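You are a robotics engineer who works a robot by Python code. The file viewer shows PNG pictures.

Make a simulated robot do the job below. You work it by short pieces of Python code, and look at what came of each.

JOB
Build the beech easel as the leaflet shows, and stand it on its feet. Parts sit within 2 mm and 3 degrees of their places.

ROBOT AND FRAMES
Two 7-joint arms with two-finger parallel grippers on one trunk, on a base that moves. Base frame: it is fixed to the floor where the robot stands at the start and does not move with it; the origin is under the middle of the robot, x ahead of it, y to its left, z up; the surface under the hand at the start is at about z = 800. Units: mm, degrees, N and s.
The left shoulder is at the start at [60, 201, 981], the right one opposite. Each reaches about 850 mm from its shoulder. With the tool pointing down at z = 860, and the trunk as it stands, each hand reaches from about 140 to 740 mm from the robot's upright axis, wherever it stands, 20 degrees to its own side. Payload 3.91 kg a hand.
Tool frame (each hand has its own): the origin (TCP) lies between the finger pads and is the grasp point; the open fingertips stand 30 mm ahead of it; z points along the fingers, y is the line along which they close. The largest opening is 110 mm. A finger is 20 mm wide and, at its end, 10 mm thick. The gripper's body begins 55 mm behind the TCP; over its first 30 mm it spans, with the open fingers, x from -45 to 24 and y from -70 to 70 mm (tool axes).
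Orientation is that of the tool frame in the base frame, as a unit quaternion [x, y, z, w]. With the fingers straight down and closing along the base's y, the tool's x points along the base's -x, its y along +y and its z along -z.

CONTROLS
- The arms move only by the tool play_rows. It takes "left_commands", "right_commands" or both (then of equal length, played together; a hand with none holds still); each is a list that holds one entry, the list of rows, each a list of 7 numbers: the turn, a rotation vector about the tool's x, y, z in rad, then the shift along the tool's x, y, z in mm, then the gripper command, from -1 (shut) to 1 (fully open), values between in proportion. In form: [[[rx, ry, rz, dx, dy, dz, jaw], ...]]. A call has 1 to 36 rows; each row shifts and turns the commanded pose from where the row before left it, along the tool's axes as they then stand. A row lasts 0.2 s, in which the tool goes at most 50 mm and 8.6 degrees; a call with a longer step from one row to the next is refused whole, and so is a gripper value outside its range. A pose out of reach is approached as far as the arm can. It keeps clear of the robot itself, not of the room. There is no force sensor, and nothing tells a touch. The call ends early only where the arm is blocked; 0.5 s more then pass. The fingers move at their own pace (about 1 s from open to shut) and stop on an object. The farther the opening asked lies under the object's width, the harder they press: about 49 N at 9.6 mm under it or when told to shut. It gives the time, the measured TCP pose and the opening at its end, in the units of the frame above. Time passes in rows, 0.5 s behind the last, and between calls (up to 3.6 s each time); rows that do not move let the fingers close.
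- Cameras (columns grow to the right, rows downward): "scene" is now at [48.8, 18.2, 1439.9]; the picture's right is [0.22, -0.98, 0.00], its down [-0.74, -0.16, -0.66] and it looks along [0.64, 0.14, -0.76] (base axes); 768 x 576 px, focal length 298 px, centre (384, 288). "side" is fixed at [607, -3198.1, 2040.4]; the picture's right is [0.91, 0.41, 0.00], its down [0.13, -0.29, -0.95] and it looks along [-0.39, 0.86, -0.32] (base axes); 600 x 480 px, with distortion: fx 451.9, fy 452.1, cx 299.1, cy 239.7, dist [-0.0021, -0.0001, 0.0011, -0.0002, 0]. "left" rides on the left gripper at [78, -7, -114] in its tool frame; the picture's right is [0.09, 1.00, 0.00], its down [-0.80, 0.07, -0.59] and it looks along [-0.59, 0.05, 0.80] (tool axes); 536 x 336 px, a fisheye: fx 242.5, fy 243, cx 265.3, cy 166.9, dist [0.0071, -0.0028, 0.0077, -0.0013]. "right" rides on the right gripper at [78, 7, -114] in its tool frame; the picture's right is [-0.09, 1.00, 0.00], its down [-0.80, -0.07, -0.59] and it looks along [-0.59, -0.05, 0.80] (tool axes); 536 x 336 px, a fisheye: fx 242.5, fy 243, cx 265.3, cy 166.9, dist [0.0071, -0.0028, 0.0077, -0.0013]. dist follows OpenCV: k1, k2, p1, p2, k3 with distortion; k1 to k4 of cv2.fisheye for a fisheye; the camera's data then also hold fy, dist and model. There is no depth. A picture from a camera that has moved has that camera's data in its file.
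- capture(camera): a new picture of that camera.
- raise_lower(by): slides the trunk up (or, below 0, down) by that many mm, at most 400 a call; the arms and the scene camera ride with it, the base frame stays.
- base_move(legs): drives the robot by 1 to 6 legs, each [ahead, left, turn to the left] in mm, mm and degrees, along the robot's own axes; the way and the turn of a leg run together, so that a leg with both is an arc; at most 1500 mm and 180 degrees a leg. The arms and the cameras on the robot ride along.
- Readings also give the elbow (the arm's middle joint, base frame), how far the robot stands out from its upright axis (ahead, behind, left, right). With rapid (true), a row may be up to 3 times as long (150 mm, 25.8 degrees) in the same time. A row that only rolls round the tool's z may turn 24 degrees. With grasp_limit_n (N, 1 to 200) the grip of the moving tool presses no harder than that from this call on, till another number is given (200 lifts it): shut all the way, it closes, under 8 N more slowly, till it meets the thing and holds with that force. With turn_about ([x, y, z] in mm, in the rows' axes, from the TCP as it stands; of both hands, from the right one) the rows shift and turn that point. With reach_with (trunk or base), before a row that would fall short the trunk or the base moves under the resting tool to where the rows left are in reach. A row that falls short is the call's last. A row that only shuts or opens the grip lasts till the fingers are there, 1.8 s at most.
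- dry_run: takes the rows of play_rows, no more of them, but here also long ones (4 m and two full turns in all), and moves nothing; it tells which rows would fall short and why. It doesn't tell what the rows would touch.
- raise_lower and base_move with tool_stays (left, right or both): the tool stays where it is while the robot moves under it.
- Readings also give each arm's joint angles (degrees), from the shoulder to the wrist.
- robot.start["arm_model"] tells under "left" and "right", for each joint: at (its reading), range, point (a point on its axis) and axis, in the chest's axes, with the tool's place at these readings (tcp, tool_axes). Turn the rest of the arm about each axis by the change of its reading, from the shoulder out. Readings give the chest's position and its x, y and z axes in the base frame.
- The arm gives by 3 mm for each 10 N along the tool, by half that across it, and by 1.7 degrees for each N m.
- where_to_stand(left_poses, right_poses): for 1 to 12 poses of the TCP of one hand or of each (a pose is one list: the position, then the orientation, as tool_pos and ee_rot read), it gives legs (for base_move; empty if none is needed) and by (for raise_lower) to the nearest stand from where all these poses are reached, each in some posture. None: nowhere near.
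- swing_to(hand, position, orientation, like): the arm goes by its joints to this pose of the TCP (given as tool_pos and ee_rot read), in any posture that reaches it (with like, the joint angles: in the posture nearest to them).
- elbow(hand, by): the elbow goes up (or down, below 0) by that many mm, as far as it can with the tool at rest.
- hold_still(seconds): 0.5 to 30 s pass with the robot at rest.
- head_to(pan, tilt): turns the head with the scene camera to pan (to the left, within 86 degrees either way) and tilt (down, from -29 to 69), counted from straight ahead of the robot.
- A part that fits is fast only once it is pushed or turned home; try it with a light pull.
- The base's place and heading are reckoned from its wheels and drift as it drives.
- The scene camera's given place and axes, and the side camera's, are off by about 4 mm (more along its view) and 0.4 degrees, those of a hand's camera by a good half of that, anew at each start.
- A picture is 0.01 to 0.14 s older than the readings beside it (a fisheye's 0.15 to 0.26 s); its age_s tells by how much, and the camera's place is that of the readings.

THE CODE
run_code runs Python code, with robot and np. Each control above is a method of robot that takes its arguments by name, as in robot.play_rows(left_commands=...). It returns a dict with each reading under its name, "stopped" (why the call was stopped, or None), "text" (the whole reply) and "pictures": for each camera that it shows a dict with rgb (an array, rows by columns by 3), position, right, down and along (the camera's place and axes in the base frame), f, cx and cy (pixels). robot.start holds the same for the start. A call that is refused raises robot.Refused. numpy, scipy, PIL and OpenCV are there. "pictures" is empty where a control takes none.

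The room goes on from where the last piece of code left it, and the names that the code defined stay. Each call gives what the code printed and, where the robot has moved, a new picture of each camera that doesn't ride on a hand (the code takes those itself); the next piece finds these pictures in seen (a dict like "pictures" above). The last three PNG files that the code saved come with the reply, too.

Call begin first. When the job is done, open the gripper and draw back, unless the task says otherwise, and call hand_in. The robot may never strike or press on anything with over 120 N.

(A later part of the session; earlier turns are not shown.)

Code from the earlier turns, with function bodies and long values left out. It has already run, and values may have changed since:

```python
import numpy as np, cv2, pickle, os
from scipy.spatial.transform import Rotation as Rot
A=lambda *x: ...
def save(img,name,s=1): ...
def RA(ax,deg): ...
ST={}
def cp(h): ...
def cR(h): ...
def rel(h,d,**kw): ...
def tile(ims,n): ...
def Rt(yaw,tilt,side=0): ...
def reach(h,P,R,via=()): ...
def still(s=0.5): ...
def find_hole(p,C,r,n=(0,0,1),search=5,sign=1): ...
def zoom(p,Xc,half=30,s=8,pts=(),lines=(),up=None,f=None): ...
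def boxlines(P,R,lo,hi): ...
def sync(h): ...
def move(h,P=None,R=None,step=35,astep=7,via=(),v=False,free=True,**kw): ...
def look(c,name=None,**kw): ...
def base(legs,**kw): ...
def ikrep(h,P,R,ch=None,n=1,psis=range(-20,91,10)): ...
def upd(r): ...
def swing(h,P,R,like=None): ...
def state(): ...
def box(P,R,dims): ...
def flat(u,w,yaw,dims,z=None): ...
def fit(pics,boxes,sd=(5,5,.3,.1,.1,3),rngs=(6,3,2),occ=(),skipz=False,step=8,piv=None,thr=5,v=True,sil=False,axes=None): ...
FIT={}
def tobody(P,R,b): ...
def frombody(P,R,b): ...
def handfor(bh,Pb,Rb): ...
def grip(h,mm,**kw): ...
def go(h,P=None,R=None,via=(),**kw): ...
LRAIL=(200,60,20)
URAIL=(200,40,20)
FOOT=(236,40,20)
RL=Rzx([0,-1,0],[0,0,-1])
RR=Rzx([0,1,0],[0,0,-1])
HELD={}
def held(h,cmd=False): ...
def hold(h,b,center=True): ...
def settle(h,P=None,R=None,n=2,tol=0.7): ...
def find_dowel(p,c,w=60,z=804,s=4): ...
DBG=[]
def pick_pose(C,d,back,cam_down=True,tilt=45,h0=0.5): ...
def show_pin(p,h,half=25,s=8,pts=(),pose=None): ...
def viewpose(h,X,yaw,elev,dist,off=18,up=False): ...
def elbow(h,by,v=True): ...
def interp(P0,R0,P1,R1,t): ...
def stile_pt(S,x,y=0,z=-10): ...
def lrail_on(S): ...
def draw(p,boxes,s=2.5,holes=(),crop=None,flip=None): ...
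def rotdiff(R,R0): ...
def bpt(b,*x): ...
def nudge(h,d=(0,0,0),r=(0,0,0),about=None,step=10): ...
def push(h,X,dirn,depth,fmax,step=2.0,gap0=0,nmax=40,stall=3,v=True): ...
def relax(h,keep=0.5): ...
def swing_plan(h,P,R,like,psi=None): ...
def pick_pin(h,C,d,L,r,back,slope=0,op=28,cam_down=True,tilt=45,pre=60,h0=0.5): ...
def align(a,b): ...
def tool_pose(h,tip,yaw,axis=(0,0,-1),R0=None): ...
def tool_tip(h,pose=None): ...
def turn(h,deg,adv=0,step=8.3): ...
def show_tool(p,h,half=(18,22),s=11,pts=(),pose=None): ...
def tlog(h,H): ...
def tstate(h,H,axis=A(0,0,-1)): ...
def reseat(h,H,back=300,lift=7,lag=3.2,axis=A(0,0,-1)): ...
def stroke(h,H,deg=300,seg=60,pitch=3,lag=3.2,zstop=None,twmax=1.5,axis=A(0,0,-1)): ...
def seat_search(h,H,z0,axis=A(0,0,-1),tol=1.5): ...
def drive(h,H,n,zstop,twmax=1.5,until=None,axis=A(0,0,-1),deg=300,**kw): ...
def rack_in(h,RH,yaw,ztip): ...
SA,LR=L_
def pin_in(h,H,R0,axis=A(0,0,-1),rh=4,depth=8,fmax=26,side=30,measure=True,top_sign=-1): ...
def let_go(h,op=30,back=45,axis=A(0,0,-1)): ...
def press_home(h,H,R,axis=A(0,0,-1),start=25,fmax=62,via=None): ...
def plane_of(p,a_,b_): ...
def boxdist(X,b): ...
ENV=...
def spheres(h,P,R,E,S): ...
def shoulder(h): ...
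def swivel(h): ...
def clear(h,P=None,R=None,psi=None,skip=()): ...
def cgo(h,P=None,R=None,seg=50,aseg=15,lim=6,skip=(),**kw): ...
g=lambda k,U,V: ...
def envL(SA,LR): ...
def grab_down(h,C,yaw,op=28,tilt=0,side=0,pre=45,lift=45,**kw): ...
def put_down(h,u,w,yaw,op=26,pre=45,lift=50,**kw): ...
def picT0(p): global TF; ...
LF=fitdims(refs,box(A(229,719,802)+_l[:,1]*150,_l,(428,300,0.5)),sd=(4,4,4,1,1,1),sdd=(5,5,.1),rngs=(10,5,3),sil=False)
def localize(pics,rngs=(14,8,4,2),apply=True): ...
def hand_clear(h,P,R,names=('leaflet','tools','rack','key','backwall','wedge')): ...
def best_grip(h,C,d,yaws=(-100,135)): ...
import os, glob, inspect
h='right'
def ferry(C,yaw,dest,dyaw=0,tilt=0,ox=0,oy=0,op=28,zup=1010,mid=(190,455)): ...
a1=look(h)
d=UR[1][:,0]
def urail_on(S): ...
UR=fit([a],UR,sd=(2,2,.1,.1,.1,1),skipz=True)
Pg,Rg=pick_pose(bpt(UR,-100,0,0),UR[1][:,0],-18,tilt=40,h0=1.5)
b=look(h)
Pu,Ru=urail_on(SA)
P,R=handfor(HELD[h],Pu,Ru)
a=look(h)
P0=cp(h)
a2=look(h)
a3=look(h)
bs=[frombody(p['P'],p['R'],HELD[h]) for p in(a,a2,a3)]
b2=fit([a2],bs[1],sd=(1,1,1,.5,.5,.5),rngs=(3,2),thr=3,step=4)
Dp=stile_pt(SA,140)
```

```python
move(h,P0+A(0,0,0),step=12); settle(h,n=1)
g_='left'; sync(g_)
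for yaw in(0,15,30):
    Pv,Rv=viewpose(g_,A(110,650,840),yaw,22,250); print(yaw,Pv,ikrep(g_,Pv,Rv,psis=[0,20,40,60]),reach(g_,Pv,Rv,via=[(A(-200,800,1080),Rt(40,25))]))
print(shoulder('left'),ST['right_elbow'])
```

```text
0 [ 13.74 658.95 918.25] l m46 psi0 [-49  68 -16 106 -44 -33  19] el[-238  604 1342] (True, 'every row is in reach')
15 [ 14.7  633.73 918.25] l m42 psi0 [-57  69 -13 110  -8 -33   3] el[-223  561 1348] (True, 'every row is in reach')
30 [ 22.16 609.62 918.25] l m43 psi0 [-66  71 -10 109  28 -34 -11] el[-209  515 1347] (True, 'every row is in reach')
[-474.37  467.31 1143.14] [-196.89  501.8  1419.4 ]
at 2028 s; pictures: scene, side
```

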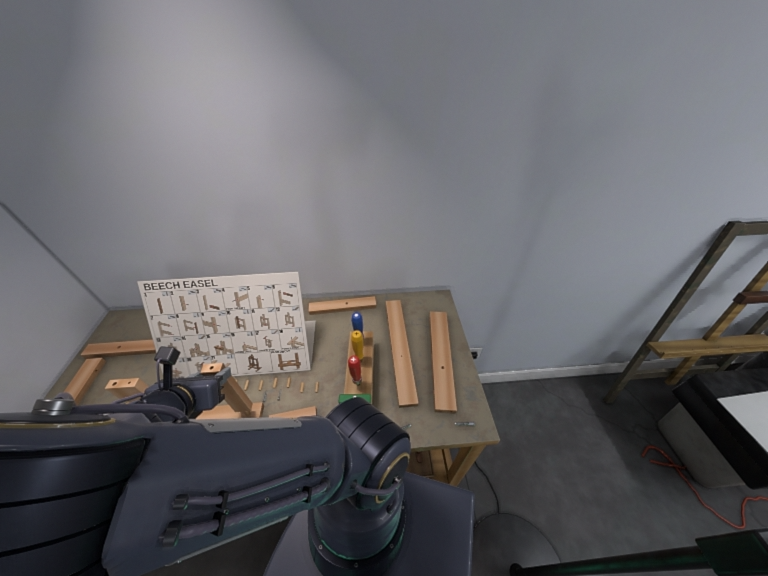

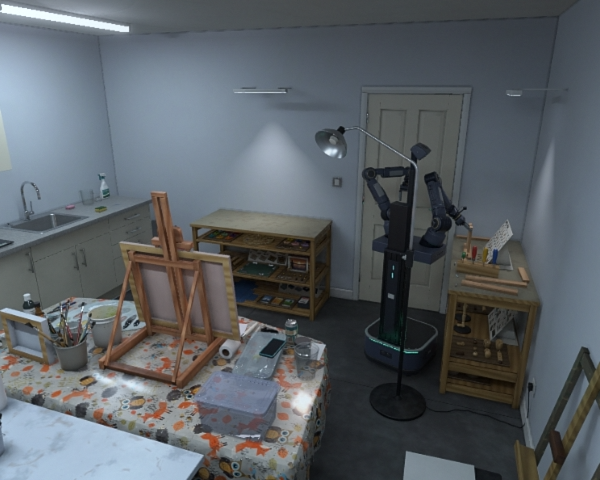

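```python
HELD[h]=tobody(a2['P'],a2['R'],b2)
S2=fit([a3,a1],SA,sd=(3,3,.05,.05,.05,1),skipz=True,occ=[bs[2],LR],step=5)
Pu,Ru=urail_on(S2); Pu[:2]=(110.5,649.8); P,R=handfor(HELD[h],Pu,Ru)
go(h,P+A(0,0,28),R,step=8); settle(h,n=2); go(h,P+A(0,0,22),R,step=4); 
for i in range(3):
    still(); b_=held(h); e=bpt(b_,100,0,0)-A(110.5,649.8,820); print('bottom',e,'rot',rotdiff(b_[1],Ru))
    if np.hypot(*e[:2])<0.6: break
    nudge(h,A(-e[0],-e[1],0)*.7)
t=bpt(b_,100,0,0); got,F=push(h,t,(0,0,-1),10,16,step=1.5,gap0=t[2]-820)
a=look(h,free=False); save(draw(a,[frombody(a['P'],a['R'],HELD[h]),S2,LR],2.5),'a.png')
```

```text
fit d [-1.34 -0.06 -0.   -0.01 -0.01  0.34] n 74 med px 0.23 sd [0.14 0.37 0.05 0.05 0.05 0.09] -> P [108.47 789.65 810.14] yaw -89.35
bottom [ 1.41 -0.11 21.75] rot [ 0.11 -0.09 -0.07]
bottom [ 0.07  1.2  22.19] rot [ 0.03 -0.09 -0.04]
bottom [ 0.93 -1.51 22.94] rot [ 0.03 -0.09 -0.03]
push 20.8:0N 18.7:0N 18.1:0N 16.1:0N 14.7:0N 13.4:0N 12.3:0N | lat [-1.12  1.29  0.  ] rot [ 0.04  0.03 -0.03]
at 2044 s; pictures: scene, side, a.png
```

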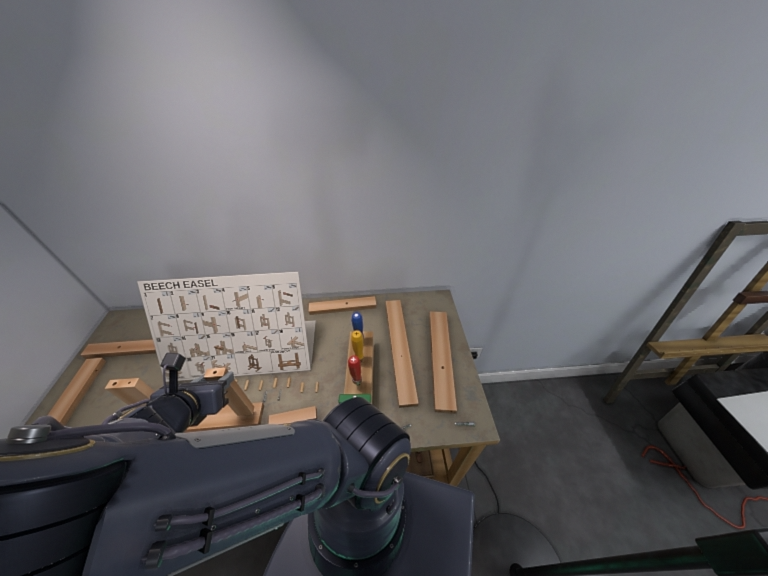

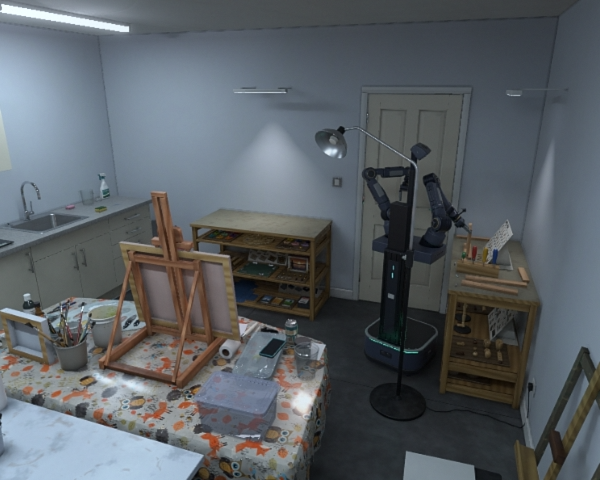

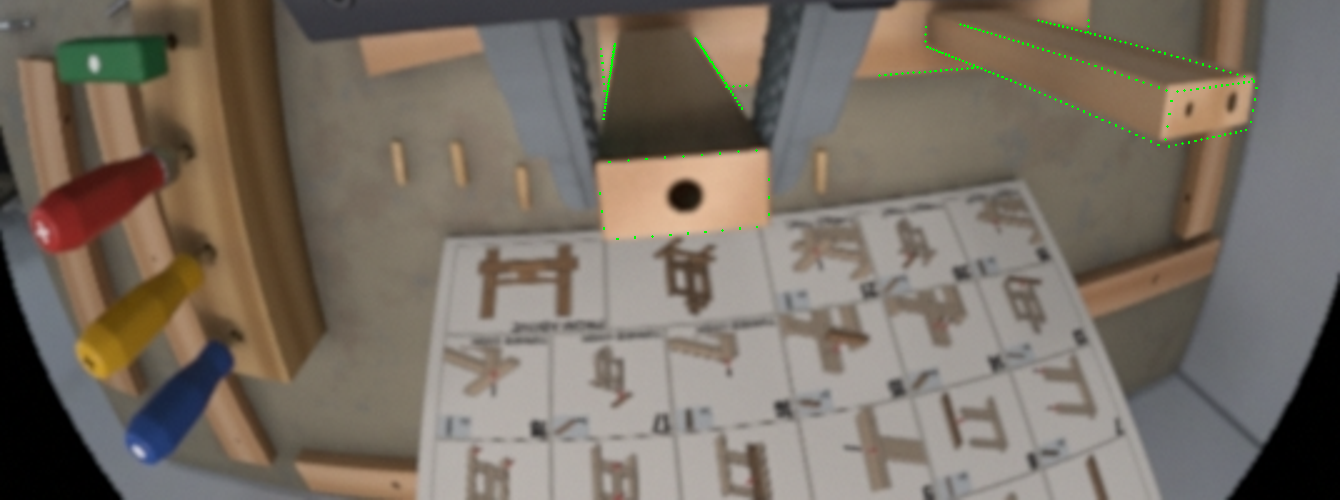

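```python
t=bpt(held(h),100,0,0); got,F=push(h,t,(0,0,-1),10,22,step=1.5,gap0=t[2]-820)
a=look(h,free=False); b3=fit([a],frombody(a['P'],a['R'],HELD[h]),sd=(1,1,1,.5,.5,.5),rngs=(3,2),thr=3,step=4)
```

```text
push 11.2:0N 10.8:5N 9.6:6N 9.1:11N 7.7:11N 7.2:15N 5.2:13N 5.1:19N 4.7:24N | lat [ 0.71 -1.25  0.  ] rot [-0.04  0.05 -0.04]
fit d [ 0.48  0.25 -0.06  0.21 -0.27  0.09] n 92 med px 0.06 sd [0.16 0.07 0.44 0.07 0.13 0.31] -> P [111.49 648.91 924.69] yaw 26.78
at 2054 s; pictures: scene, side
```

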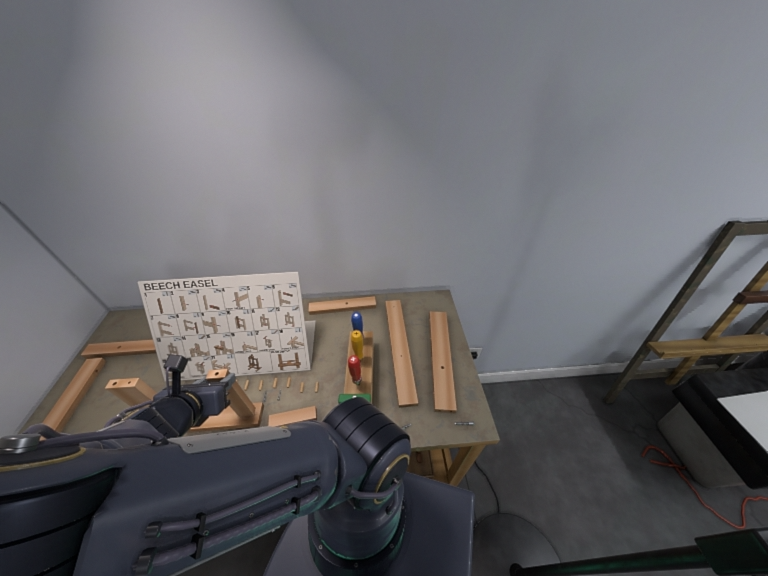

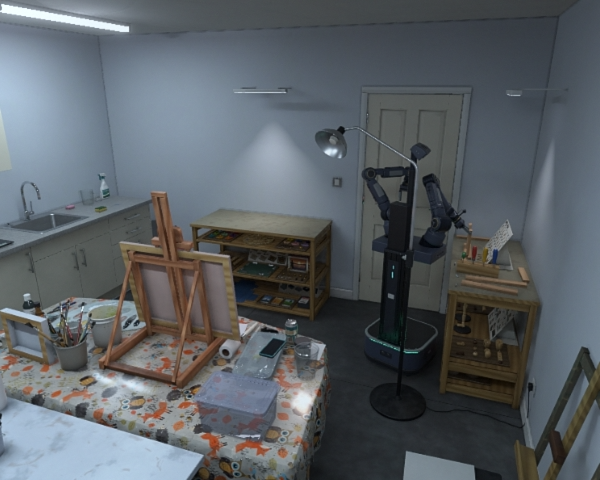

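```python
relax(h,0); t=bpt(held(h),100,0,0); got,F=push(h,t,(0,0,-1),14,76,step=2.5,gap0=t[2]-820); relax(h,0.3)
a=look(h,free=False); b3=fit([a],frombody(a['P'],a['R'],HELD[h]),sd=(1,1,1,.5,.5,.5),rngs=(3,2),thr=3,step=4); print(tobody(a['P'],a['R'],b3)[0],HELD[h][0],rotdiff(b3[1],Ru))
```

```text
push 4.8:10N 4.8:21N 3.7:27N 2.7:34N 1.5:40N -0.4:42N -2.0:46N -4.3:47N -4.5:57N -5.3:65N -7.5:66N -9.7:67N | lat [-1.6   0.52  0.  ] rot [ 0.11  0.43 -0.08]
fit d [ 0.75  0.19  5.36  0.2  -0.55  0.08] n 96 med px 0.09 sd [0.15 0.07 0.43 0.06 0.13 0.31] -> P [111.17 648.49 915.97] yaw 15.43
[-57.22  -0.33  77.12] [-61.79  -0.14  80.03] [ 0.24 -0.43  0.01]
at 2068 s; pictures: scene, side
```

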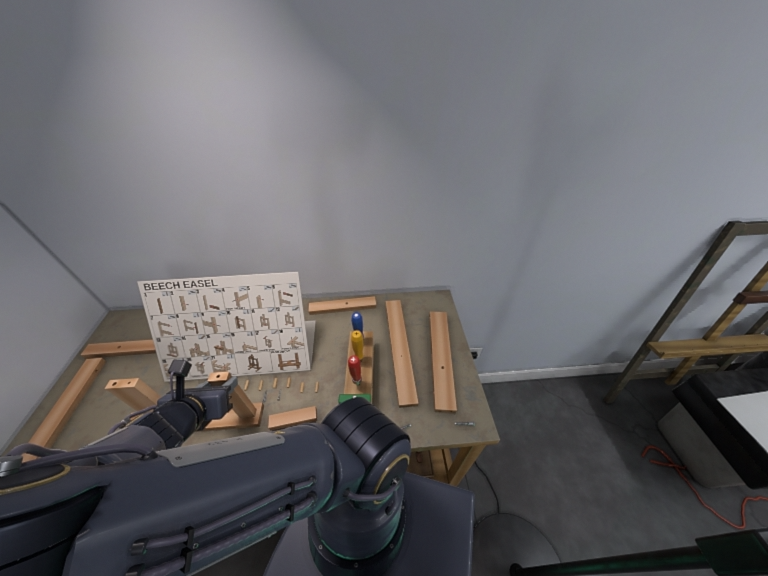

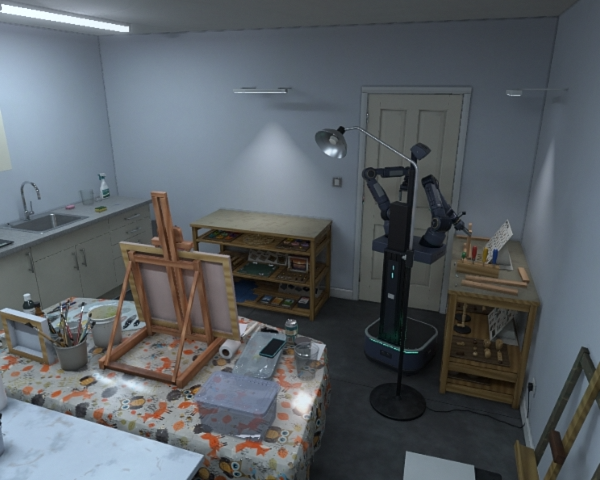

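```python
grip(h,70); move(h,cp(h)+A(-35,0,55),free=False,step=20); grip(h,100)
UR=box(*urail_on(S2),URAIL); ENV['urail']=UR
cgo(h,A(90,600,1130),Rt(180,-10),seg=60); cgo(h,A(110,660,1120),Rt(90,0),seg=60,aseg=20); elbow(h,100); settle(h,n=1); t1=look(h)
cgo(h,A(110,870,1120),Rt(90,0),seg=60); settle(h,n=1); t2=look(h)
cgo(h,A(60,560,1080),Rt(60,30),seg=60); settle(h,n=1); t3=look(h)
cgo(h,A(10,600,900),Rt(35,45),seg=60); settle(h,n=1); t4=look(h)
ASM=fit([t1,t2,t3,t4],[S2,box(*lrail_on(S2),LRAIL),UR],sd=(3,3,.1,.2,.1,1),skipz=True)
save(tile([draw(t,ASM,1.8) for t in(t1,t2,t3,t4)],2),'a.png'); save(zoom(t4,stile_pt(ASM[0],140),(50,35),8),'b.png'); state()
```

```text
right opening 70.2 err [ 0.25  0.48 -0.18]
right opening 100.2 err [ 1.54 -1.4   0.72]
right elbow [ -94.29  463.61 1455.8 ]
Traceback (most recent call last):
  File "code131", line 4, in <module>
    cgo(h,A(110,870,1120),Rt(90,0),seg=60); settle(h,n=1); t2=look(h)
    ~~~^^^^^^^^^^^^^^^^^^^^^^^^^^^^^^^^^^^
RuntimeError: not in reach: right hand would fall short: row 1, 2, 3 (row 1: joint 1 at its end (1 is at the shoulder); short by 45.0 mm and 1.0 degrees; another posture of the arm reaches the last pose; with reach_with the robot looks for a place from which the rows are in reach)
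at 2082 s; pictures: scene, side
```

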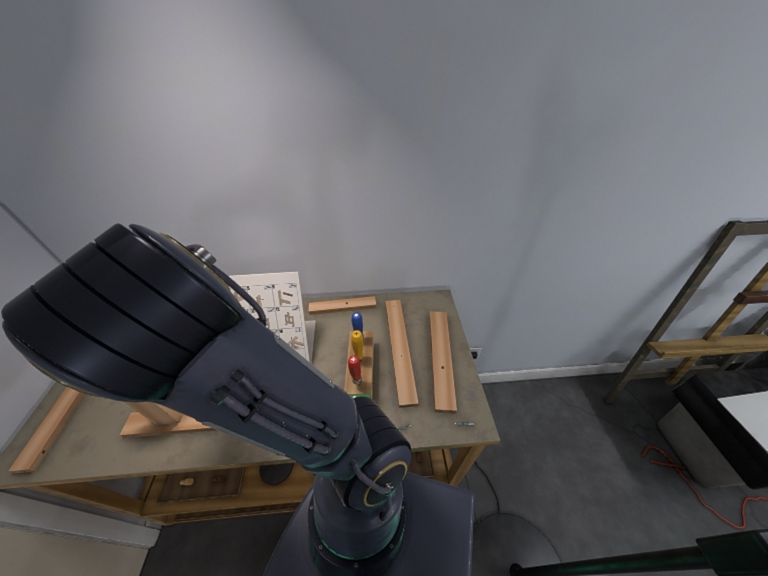

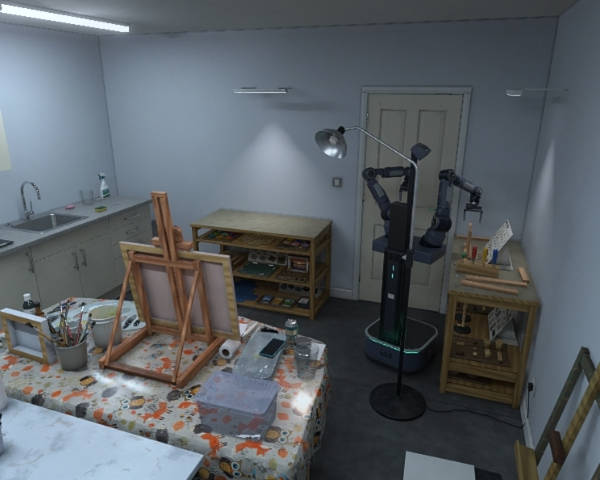

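```python
state(); cgo(h,A(150,580,1170),Rt(90,0)); elbow(h,60); state()
q=swing_plan(h,A(150,580,1170),Rt(90,0),[-20,10,-20,110,-30,70,0],psi=0)
```

```text
left [-374.2   607.52 1240.4 ] z [ 0.  0. -1.] x [-0.32 -0.95 -0.  ] op 99.7 q [-31.5 -14.2   9.  115.3 -13.1  91.9  41.2] el [-644.52  450.45 1435.  ]
right [ 111.91  658.7  1119.3 ] z [ 0. -0. -1.] x [ 0. -1.  0.] op 100.2 q [129.6 -34.3 103.1  98.5  16.   65.5 -46.3] el [ -94.29  463.61 1455.8 ]
robot [-304.39  343.76   70.93] chest z 1142.5999999999997 t 2081.6
right elbow [ -76.86  391.13 1476.  ]
left [-374.02  607.21 1240.5 ] z [ 0.  0. -1.] x [-0.32 -0.95 -0.  ] op 99.7 q [-31.5 -14.3   9.  115.3 -13.1  91.9  41.2] el [-644.52  450.45 1435.  ]
right [ 150.93  581.12 1169.9 ] z [-0.  0. -1.] x [ 0. -1. -0.] op 100.2 q [117.  -22.1  85.9 100.3   5.   71.2 -49.7] el [ -76.86  391.13 1476.  ]
robot [-304.39  343.76   70.93] chest z 1141.5999999999997 t 2084.8
to q [-64.  18. -91. 100.   0.  71. -45.] margin 44
   elbow [ -77.  280. 1458.] [  23.  388. 1479.]
   wrist [ 150.  490. 1332.] [ 218.  580. 1416.]
   tip [ 149.  558. 1104.] [ 167.  580. 1187.]
   cam [ 150.  442. 1237.] [ 189.  502. 1310.]
at 2085 s; pictures: scene, side
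```

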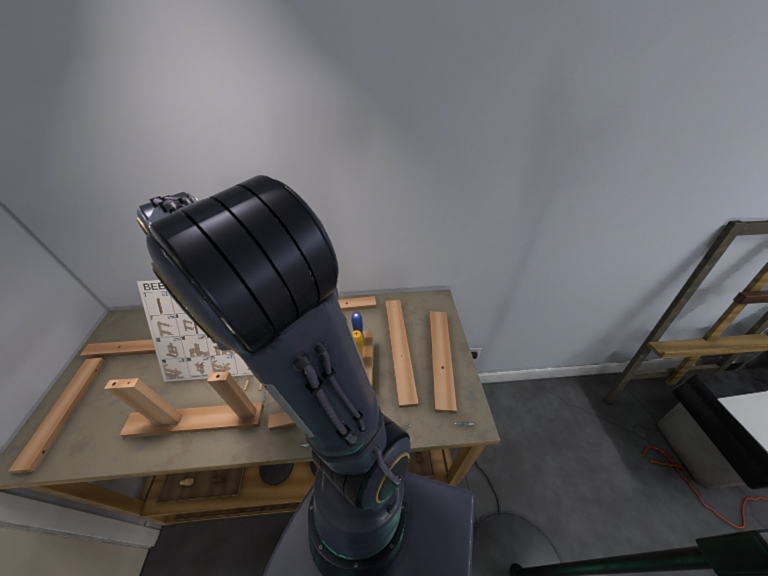

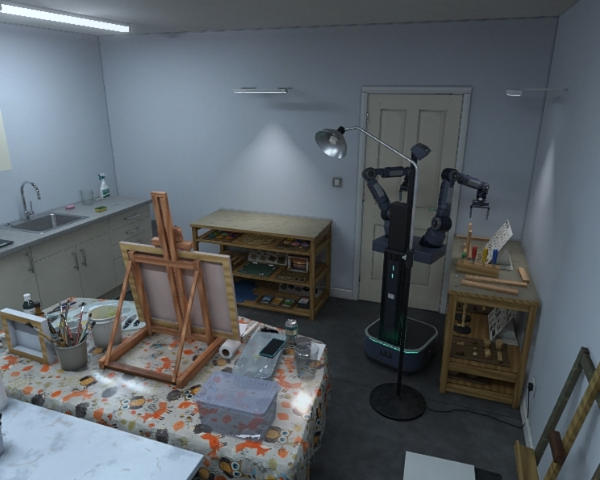

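```python
swing(h,A(150,580,1170),Rt(90,0),like=q)
cgo(h,A(110,850,1120),Rt(90,0),seg=70); settle(h,n=1); t2=look(h)
cgo(h,A(60,560,1080),Rt(60,30),seg=70); settle(h,n=1); t3=look(h)
cgo(h,A(20,600,910),Rt(40,45),seg=60); settle(h,n=1); t4=look(h)
ASM=fit([t1,t2,t3,t4],[S2,box(*lrail_on(S2),LRAIL),UR],sd=(3,3,.1,.2,.1,1),skipz=True)
save(tile([draw(t,ASM,1.6) for t in(t1,t2,t3,t4)],2),'a.png'); save(zoom(t4,stile_pt(ASM[0],140),(50,35),8),'b.png'); state()
for k in(1,2): b_=fit([t1,t2,t3,t4],ASM[k],sd=(2,2,2,1,1,2),rngs=(4,2),occ=[ASM[3-k]]); print(rotdiff(b_[1],ASM[k][1]))
```

```text
right swung [ 150.41  579.35 1169.  ] err [ 0.41 -0.65 -1.  ] joints [-63.3  16.4 -89.5 100.3  -1.7  71.1 -43.5] None
fit d [ 0.56  0.13 -0.7   0.35 -0.27 -0.14] n 577 med px 0.27 sd [0.07 0.12 0.1  0.04 0.03 0.02] -> P [109.03 789.78 809.45] yaw -89.49
left [-372.74  606.92 1240.5 ] z [ 0.  0. -1.] x [-0.32 -0.95 -0.  ] op 99.7 q [-31.5 -14.3   9.  115.3 -13.1  91.8  41.2] el [-644.97  452.59 1434.5 ]
right [ 20.01 599.72 910.5 ] z [ 0.54  0.46 -0.7 ] x [-0.54 -0.45 -0.71] op 100.2 q [-38.4  63.3 -29.6 146.   35.5 -52.8  23.9] el [-132.95  599.81 1349.2 ]
robot [-304.39  343.76   70.93] chest z 1143.5999999999997 t 2108.3
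fit d [ 0.46 -0.99 -0.38  0.15 -0.27 -0.89] n 143 med px 0.27 sd [0.13 0.35 0.65 0.19 0.07 0.22] -> P [108.66 848.41 919.27] yaw -141.41
[ 0.15 -0.27 -0.89]
fit d [ 0.72  0.51 -0.12  0.3  -0.23 -1.48] n 192 med px 0.19 sd [0.1  0.12 0.19 0.08 0.07 0.21] -> P [110.7  649.91 918.85] yaw 51.06
[ 0.3  -0.23 -1.48]
at 2108 s; pictures: scene, side, a.png, b.png
```

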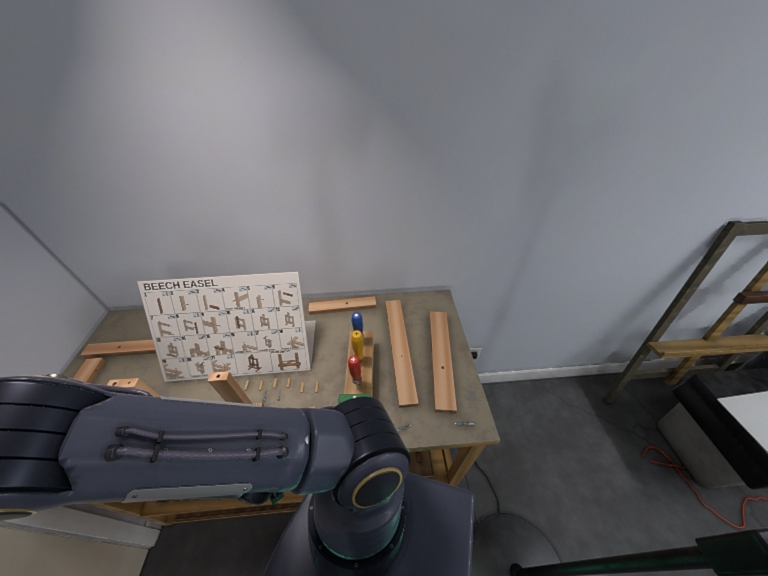

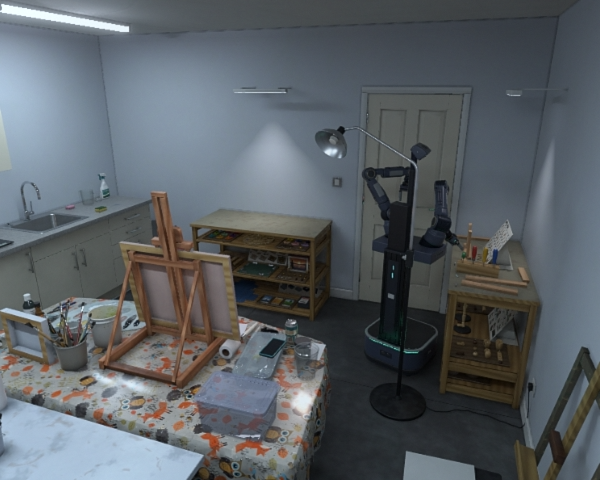

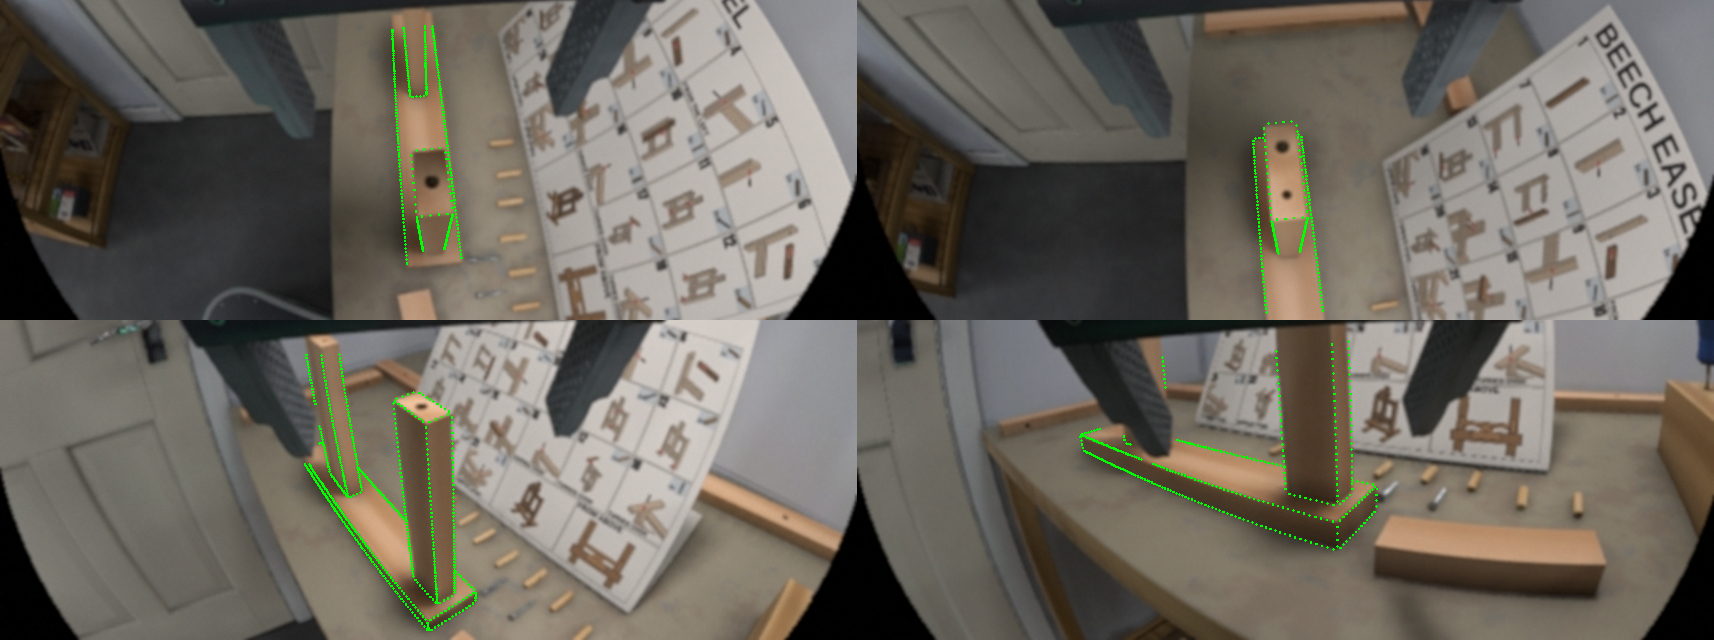

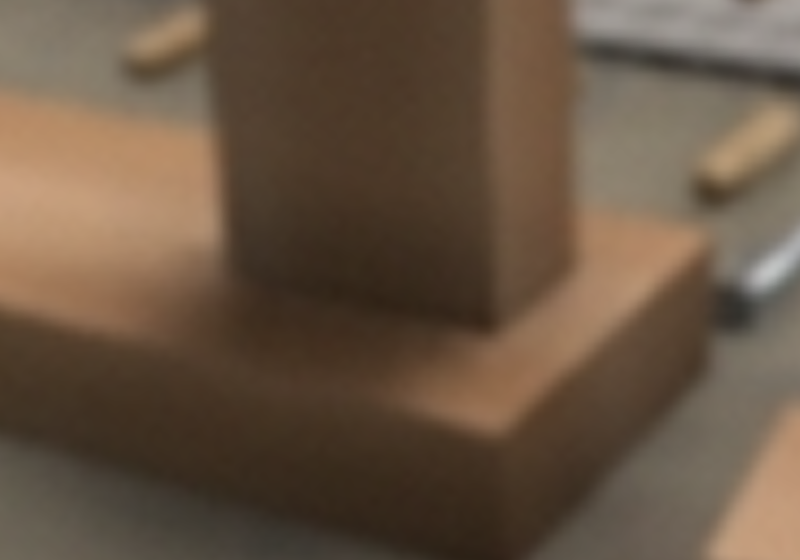

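```python
def rframe(x,y,z):
    X,Y,H=ST['robot x, y, heading']; return A(X,Y,0)+RA([0,0,1],H)@A(x,y,z)
def goto(u,w,head,first='drive'):
    X,Y,H=ST['robot x, y, heading']; dh=(head-H+180)%360-180
    if first=='drive':
        d=RA([0,0,1],-H)@A(u-X,w-Y,0); legs=[[d[0],d[1],0],[0,0,dh]]
    else:
        d=RA([0,0,1],-head)@A(u-X,w-Y,0); legs=[[0,0,dh],[d[0],d[1],0]]
    legs=[l for l in legs if np.abs(l).max()>0.3]
    return base(legs)
cgo(h,A(0,590,1060),Rt(55,30),seg=60); cgo(h,rframe(350,-200,1190),Rt(71,15),seg=60); elbow(h,80); state()
goto(-318,575,0); upd(robot.head_to(pan=0,tilt=55)); state()
print(RL,RR)
```

```text
right elbow [-178.34  302.54 1469.3 ]
left [-372.32  605.69 1240.4 ] z [ 0.  0. -1.] x [-0.32 -0.95 -0.  ] op 99.7 q [-31.5 -14.2   9.  115.2 -13.1  91.9  41.2] el [-643.47  452.49 1435.8 ]
right [  -1.14  608.51 1189.6 ] z [ 0.08  0.25 -0.97] x [-0.32 -0.91 -0.26] op 100.2 q [-108.3   33.1 -116.1  117.1   14.3   60.4  -15. ] el [-178.34  302.54 1469.3 ]
robot [-304.39  343.76   70.93] chest z 1142.3999999999999 t 2116.5
base [-316.84  590.51    0.23] None [377.0, 287.0, 432.0, 290.0]
left [ -92.97  736.87 1240.  ] z [-0. -0. -1.] x [-1.   -0.01  0.  ] op 99.7 q [-31.5 -14.2   9.  115.2 -13.1  91.9  41.2] el [-328.68  939.97 1436.3 ]
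right [  31.73  387.3  1189.4 ] z [ 0.26  0.01 -0.97] x [-0.97 -0.01 -0.26] op 100.2 q [-108.3   33.2 -116.1  117.1   14.3   60.4  -15.1] el [-317.35  451.71 1470.5 ]
robot [-316.84  590.51    0.23] chest z 1143.1999999999998 t 2123.6
[[ 0.  1.  0.]
 [ 0.  0. -1.]
 [-1.  0.  0.]] [[ 0. -1.  0.]
 [ 0.  0.  1.]
 [-1.  0.  0.]]
at 2124 s; pictures: scene, side
```

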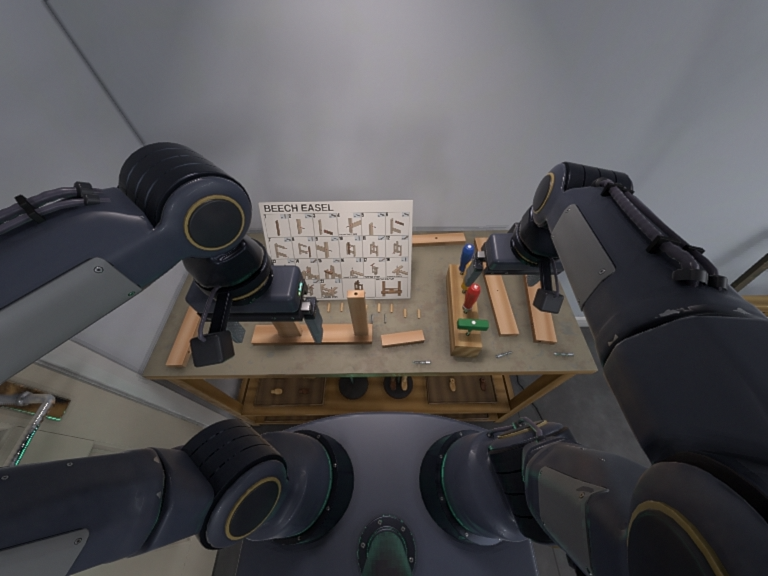

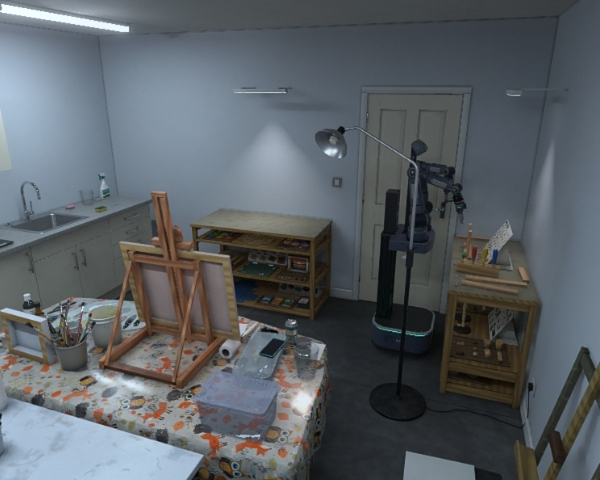

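```python
cgo('left',A(70,780,1160),Rt(0,22),seg=70); settle('left',n=1); l1=look('left')
cgo('right',A(130,520,1100),Rt(10,20),seg=70); settle('right',n=1); r1=look('right')
localize([l1,r1]); l1=look('left'); r1=look('right')
localize([l1],apply=False); localize([r1],apply=False)
ASM=fit([l1,r1],ASM,sd=(3,3,.3,.2,.2,1),skipz=True)
save(tile([draw(t,ASM+[LF],2) for t in(l1,r1)],1),'a.png'); state()
```

```text
fit d [ 1.91  8.94  0.24  0.04 -0.    1.23] n 222 med px 0.19 sd [0.12 0.18 0.1  0.03 0.02 0.06] -> P [304.48 723.65 936.05] yaw -88.66
fit d [ 0.48  0.3   0.01  0.   -0.   -0.  ] n 132 med px 0.14 sd [0.16 0.19 0.05 0.02 0.02 0.09] -> P [303.06 715.   935.83] yaw -89.89
fit d [-0.4   1.23  0.   -0.   -0.   -0.09] n 93 med px 0.08 sd [0.17 0.49 0.05 0.02 0.02 0.08] -> P [302.17 715.94 935.82] yaw -89.99
fit d [-3.07  4.77 -0.35 -0.08  0.04 -0.84] n 400 med px 0.29 sd [0.1  0.12 0.15 0.04 0.04 0.03] -> P [105.96 794.55 809.1 ] yaw -90.33
left [  70.34  774.67 1159.  ] z [ 0.38 -0.01 -0.93] x [-0.93  0.02 -0.38] op 99.7 q [-21.1  -2.1  -3.  120.2 -33.2  50.2  32.8] el [-272.01  911.15 1456.5 ]
right [ 124.17  513.22 1099.8 ] z [ 0.34  0.06 -0.94] x [-0.93 -0.14 -0.34] op 100.2 q [-77.1  41.5 -69.  110.6  27.9  39.2 -13.8] el [-213.48  505.88 1457.9 ]
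robot [-321.46  594.93   -1.  ] chest z 1142.1999999999998 t 2135.2
at 2135 s; pictures: scene, side, a.png
```

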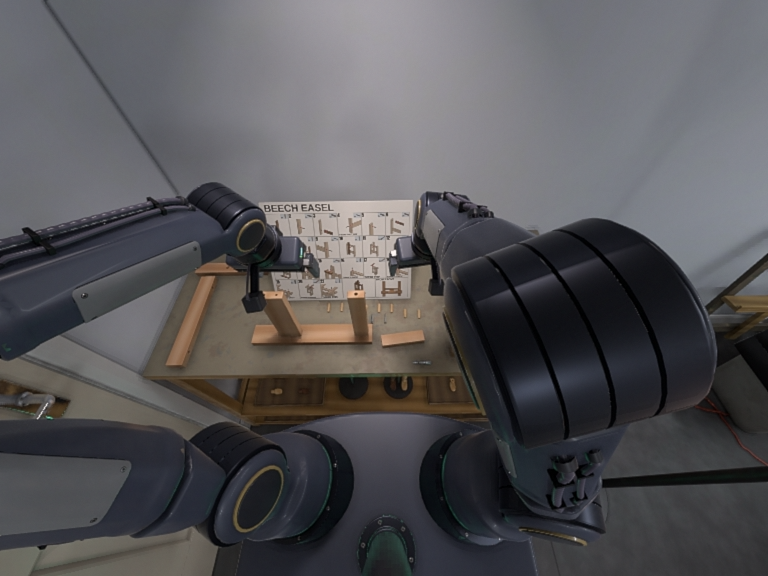

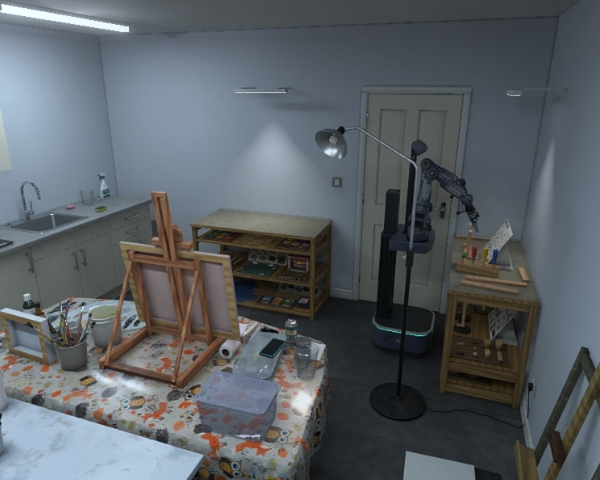

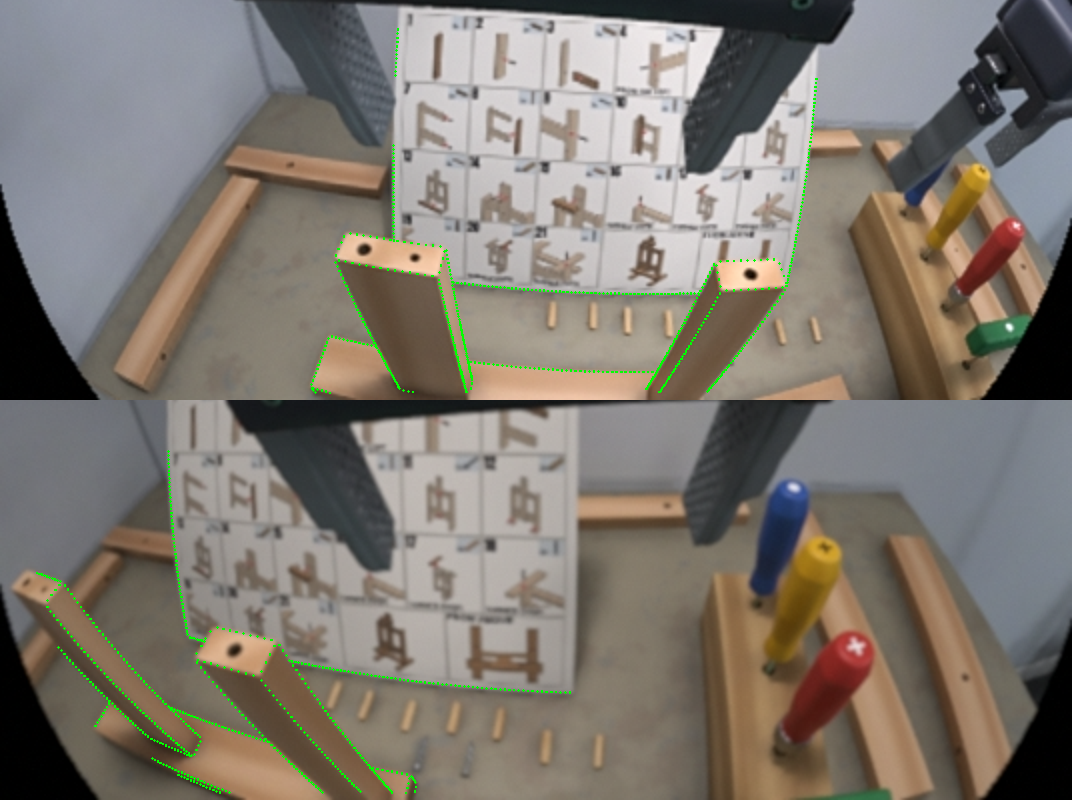

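```python
for nm,p_ in(('t3',[t3,t4]),('t1',[t1,t2]),('a3',[a3,a2])): print(nm,end=' '); localize(p_,apply=False)
Rm,t=FIT['T']
print('old',end=' '); fit([a1],flat(356,1091,90,FOOT),skipz=True)
print('new',end=' '); fit([l1],flat(356,1091,90,FOOT),skipz=True)
for c in((200,759),(202,719),(180,520),(180,478)):
    for p_ in(a1,l1,r1):
        try: find_dowel(p_,c,w=50)
        except Exception as e: print('-')
```

```text
t3 fit d [ 3.92 -1.33 -0.06  0.01 -0.01  0.75] n 181 med px 0.17 sd [0.15 0.15 0.06 0.02 0.02 0.06] -> P [306.49 713.37 935.76] yaw -89.14
t1 fit d [ 4.29 -2.01 -0.   -0.01 -0.    0.97] n 148 med px 0.09 sd [0.12 0.15 0.05 0.02 0.02 0.05] -> P [306.86 712.69 935.82] yaw -88.92
a3 fit d [ 4.07 -1.37  0.03  0.   -0.01  0.88] n 253 med px 0.10 sd [0.09 0.11 0.05 0.02 0.02 0.04] -> P [306.65 713.33 935.85] yaw -89.02
old fit d [-6.52 -5.77  0.07  0.05 -0.04  0.59] n 61 med px 0.29 sd [0.34 0.87 0.3  0.1  0.1  0.23] -> P [ 349.48 1085.23  810.07] yaw 90.59
new fit d [-2.71 -0.99  0.08  0.03 -0.02 -0.26] n 71 med px 0.18 sd [0.38 0.66 0.3  0.1  0.1  0.22] -> P [ 353.29 1090.01  810.08] yaw 89.74
dowel [202.34 754.71 804.  ] yaw 2.5 L 30.3 W 9.9
dowel [199.99 759.23 804.  ] yaw 0.9 L 30.3 W 10.0
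-
dowel [203.91 715.07 804.  ] yaw 0.9 L 30.5 W 9.9
dowel [200.59 719.38 804.  ] yaw -0.8 L 30.4 W 9.6
-
dowel [181.28 520.6  804.  ] yaw -0.3 L 28.9 W 9.2
dowel [175.26 525.88 804.  ] yaw -1.2 L 28.8 W 9.9
dowel [175.61 525.04 804.  ] yaw -0.1 L 29.5 W 9.2
dowel [179.04 477.94 804.  ] yaw -2.1 L 29.5 W 10.1
dowel [172.11 483.11 804.  ] yaw -5.6 L 29.3 W 11.2
dowel [173.1  482.37 804.  ] yaw -2.4 L 29.4 W 9.5
at 2135 s; pictures: none, as the robot has not moved
```

```python
LF=fit([t1,t2,t3,t4,a3],LF,sd=(20,20,.05,.02,.02,2),rngs=(8,4,2),step=6,thr=8)
ENV['leaflet']=[LF[0],LF[1],LF[2]-A(2,2,3),LF[3]+A(2,2,3)]
localize([l1,r1])
def cgo(h,P=None,R=None,seg=60,aseg=15,lim=6,skip=(),**kw):
    """go in short pieces; stops where the model of the room says the next piece comes too near"""
    P=cp(h) if P is None else A(P); R=cR(h) if R is None else R
    ok,t=reach(h,P,R)
    if not ok: raise RuntimeError('not in reach: '+t)
    P0,R0=cp(h),cR(h); dist=np.linalg.norm(P-P0); ang=np.degrees(Rot.from_matrix(R0.T@R).magnitude())
    m=int(np.ceil(max(dist/10,ang/4,1))); ws=(999,)
    for i in range(1,m+1):
        Pi,Ri=interp(P0,R0,P,R,i/m); W=Pi+Ri@A(0,0,-205); Sp=spheres(h,Pi,Ri,W,W)[15:]
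        for n,b in ENV.items():
            if n in skip: continue
            d=boxdist(Sp[:,:3],b)-Sp[:,3]; ws=min(ws,(round(float(d.min())),n,int(d.argmin())+15,Pi.round().tolist()))
        if h in HELD and HELD[h] is not None and 'load' not in skip:
            X=held_pts(h)@Ri.T+Pi
            for n,b in ENV.items():
                if n in skip: continue
                ws=min(ws,(round(float(boxdist(X,b).min())),n,-1,Pi.round().tolist()))
    if ws[0]<lim: raise RuntimeError('would come too near: %s'%(ws,))
    n=int(np.ceil(max(dist/seg,ang/aseg,1))); worst=ws
    for i in range(1,n+1):
        T=interp(P0,R0,P,R,i/n); c=clear(h,*T,skip=skip)[0]
        if c[0]<lim: raise RuntimeError('would come too near: %s at %s'%(c,T[0]))
        move(h,*T,astep=7.6,**kw)
    if worst[0]<20: print('nearest',worst)
def box_surf(b,step=10):
    out=[]
    for k in range(3):
        i,j=(k+1)%3,(k+2)%3; t=np.linspace(b[2][k],b[3][k],int((b[3][k]-b[2][k])/step)+2)
        for si in(2,3):
            for sj in(2,3):
                X=np.zeros((len(t),3)); X[:,k]=t; X[:,i]=b[si][i]; X[:,j]=b[sj][j]; out.append(X)
    return np.concatenate(out)@b[1].T+b[0]
LOAD={'left':None,'right':None}
def held_pts(h): return np.concatenate([box_surf(b) for b in (LOAD[h] or [HELD[h]])])
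HELD['left']=None; HELD['right']=None
open('h23.py','w').write(''.join(inspect.getsource(f) for f in(cgo,box_surf,held_pts,goto,rframe,urail_on)))
l1=look('left'); r1=look('right')
ASM=fit([l1,r1],ASM,sd=(8,8,.3,.2,.2,2),skipz=True,rngs=(8,4,2)); ENV['stileA'],ENV['lrail'],ENV['urail']=ASM
state()
```

```text
fit d [ 4.18 -1.51 -0.22  0.03 -0.02  0.89] n 464 med px 0.14 sd [0.08 0.1  0.08 0.02 0.02 0.03] -> P [306.76 713.19 935.59] yaw -89.00
fit d [-4.25  2.01  0.03  0.01 -0.   -0.92] n 224 med px 0.17 sd [0.11 0.17 0.05 0.02 0.02 0.06] -> P [302.51 715.21 935.63] yaw -89.92
fit d [ 3.02 -5.24 -0.1  -0.02  0.01  0.91] n 392 med px 0.31 sd [0.1  0.12 0.15 0.04 0.04 0.03] -> P [108.98 789.31 809.  ] yaw -89.43
left [  73.67  768.93 1159.  ] z [ 0.38 -0.   -0.93] x [-0.93  0.01 -0.38] op 99.7 q [-21.1  -2.1  -3.  120.2 -33.2  50.2  32.8] el [-270.82  899.9  1456.5 ]
right [ 131.79  508.37 1099.8 ] z [ 0.34  0.07 -0.94] x [-0.93 -0.16 -0.34] op 100.2 q [-77.1  41.6 -69.  110.6  27.9  39.2 -13.8] el [-205.81  495.62 1457.9 ]
robot [-315.2   582.93   -0.08] chest z 1142.1999999999998 t 2136.3
at 2136 s; pictures: scene, side
```

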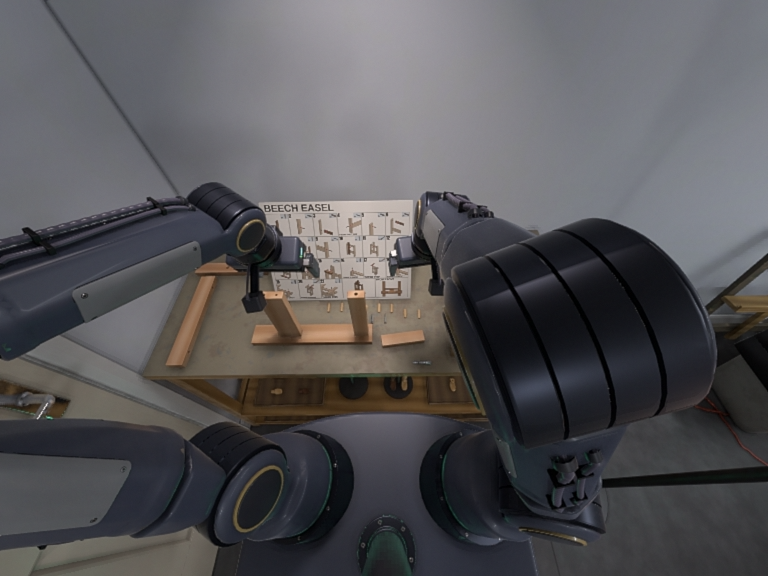

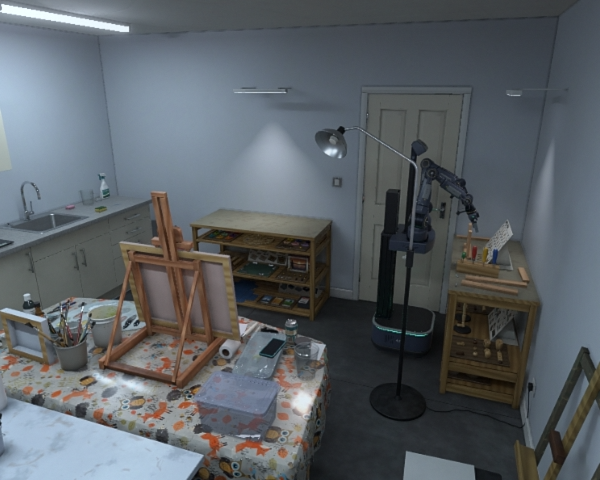

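```python
cgo('left',A(20,1000,1130),Rt(-30,25),seg=80)
h='right'
def dowel_pick(h,c,yaw=None,zc=930,back=10):
    R=Rt(0 if yaw is None else yaw,45); P,_=pick_pose(A(c[0],c[1],804),RA([0,0,1],0 if yaw is None else yaw)@A(1,0,0),back)
    grip(h,40); cgo(h,P+A(-10,0,zc-P[2]+70),R,seg=80); cgo(h,P+A(0,0,70),R,seg=80); settle(h,n=1); a=look(h)
    C,d,L=find_dowel(a,c,w=56); 
    if abs(L-30)>3: raise RuntimeError('dowel not seen well')
    if yaw is not None: d=RA([0,0,1],yaw)@A(1,0,0)
    P,R=pick_pose(C,d,back); print('clear',clear(h,P,R)[:2])
    a2=pick_pin(h,C,d,30,4,back,pre=40); return a,a2
a,a2=dowel_pick(h,(181,520.6))
save(tile([DBG[-1],show_pin(a2,h)],2),'a.png'); state()
```

```text
right opening 39.4 err [0.05 0.01 0.  ]
dowel [183.97 520.74 804.  ] yaw 0.2 L 33.0 W 7.7
Traceback (most recent call last):
  File "code138", line 11, in <module>
    a,a2=dowel_pick(h,(181,520.6))
         ~~~~~~~~~~^^^^^^^^^^^^^^^
  File "code138", line 7, in dowel_pick
    if abs(L-30)>3: raise RuntimeError('dowel not seen well')
                    ^^^^^^^^^^^^^^^^^^^^^^^^^^^^^^^^^^^^^^^^^
RuntimeError: dowel not seen well
at 2147 s; pictures: scene, side
```

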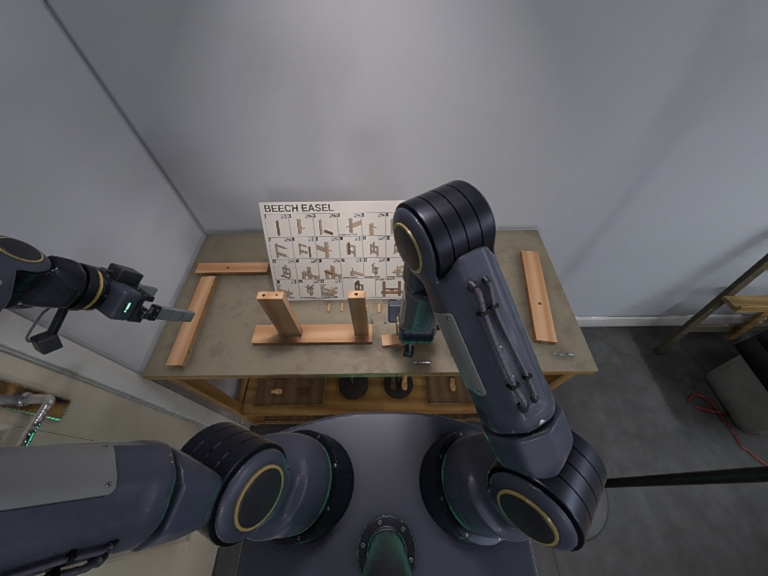

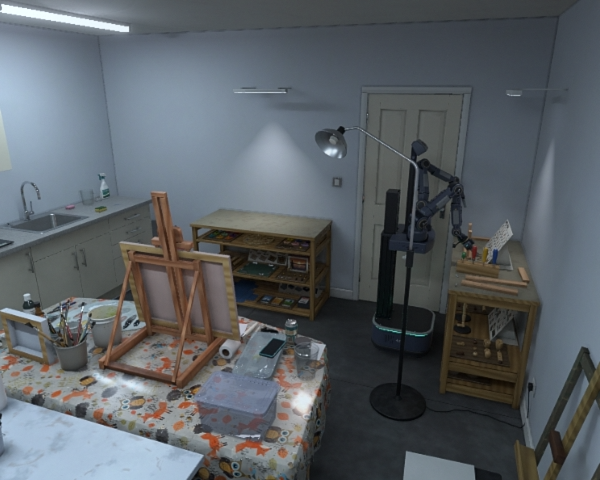

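```python
C,d,L=find_dowel(r1,(181,520.6),w=50); C8,d8,_=find_dowel(r1,(179,478),w=50)
C[1]=520.7; a2=pick_pin(h,C,A(1,0,0),30,4,10,pre=40)
H1=find_hole(l1,bpt(ASM[1],100,15,0),4)[0]; H1b=bpt(ASM[1],-100,15,0); H2=find_hole(l1,stile_pt(ASM[0],140,0,-210),4)[0]; print(H1,H1b,H2, ASM[1][1])
save(tile([DBG[-2],show_pin(a2,h)],2),'a.png')
cgo(h,cp(h)+A(-30,0,130)); cgo(h,A(110,540,1110),Rt(0,10),seg=80); cgo(h,A(110,700,1110),Rt(-90,-20),seg=80); state()
```

```text
dowel [182.96 521.02 804.  ] yaw 1.0 L 29.4 W 9.0
dowel [180.93 478.42 804.  ] yaw -2.0 L 29.2 W 9.4
right opening 27.2 err [ 0.04 -0.98  1.42]
down [ 0.07  0.18 -0.35]
right opening 11.4 err [ 0.33 -1.85  0.92]
right opening 6.0 err [-0.52  0.22  0.72]
[array([ 0.02,  0.  , 33.96]), array([-0.71,  0.  ,  0.71]), 30, 4]
opening 6.0
[ 108.16  864.05 1019.12] [108.21 864.29 819.12] [ 110.17  649.36 1018.77] [[-0.   -0.01 -1.  ]
 [-0.    1.   -0.01]
 [ 1.    0.   -0.  ]]
left [  20.3  1001.96 1129.4 ] z [ 0.37 -0.21 -0.91] x [-0.78  0.45 -0.42] op 99.7 q [-20.2  -8.9 -56.7 110.    0.3  53.5 -71.5] el [-305.55  912.93 1453.  ]
right [ 111.68  699.3  1108.3 ] z [ 0.    0.34 -0.94] x [0.   0.94 0.34] op 6.0 q [-79.   68.8 -77.7  87.1  68.   79.6  86.3] el [-197.98  627.   1363.9 ]
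robot [-315.2   582.93   -0.08] chest z 1141.1999999999998 t 2168.2
at 2168 s; pictures: scene, side, a.png
```

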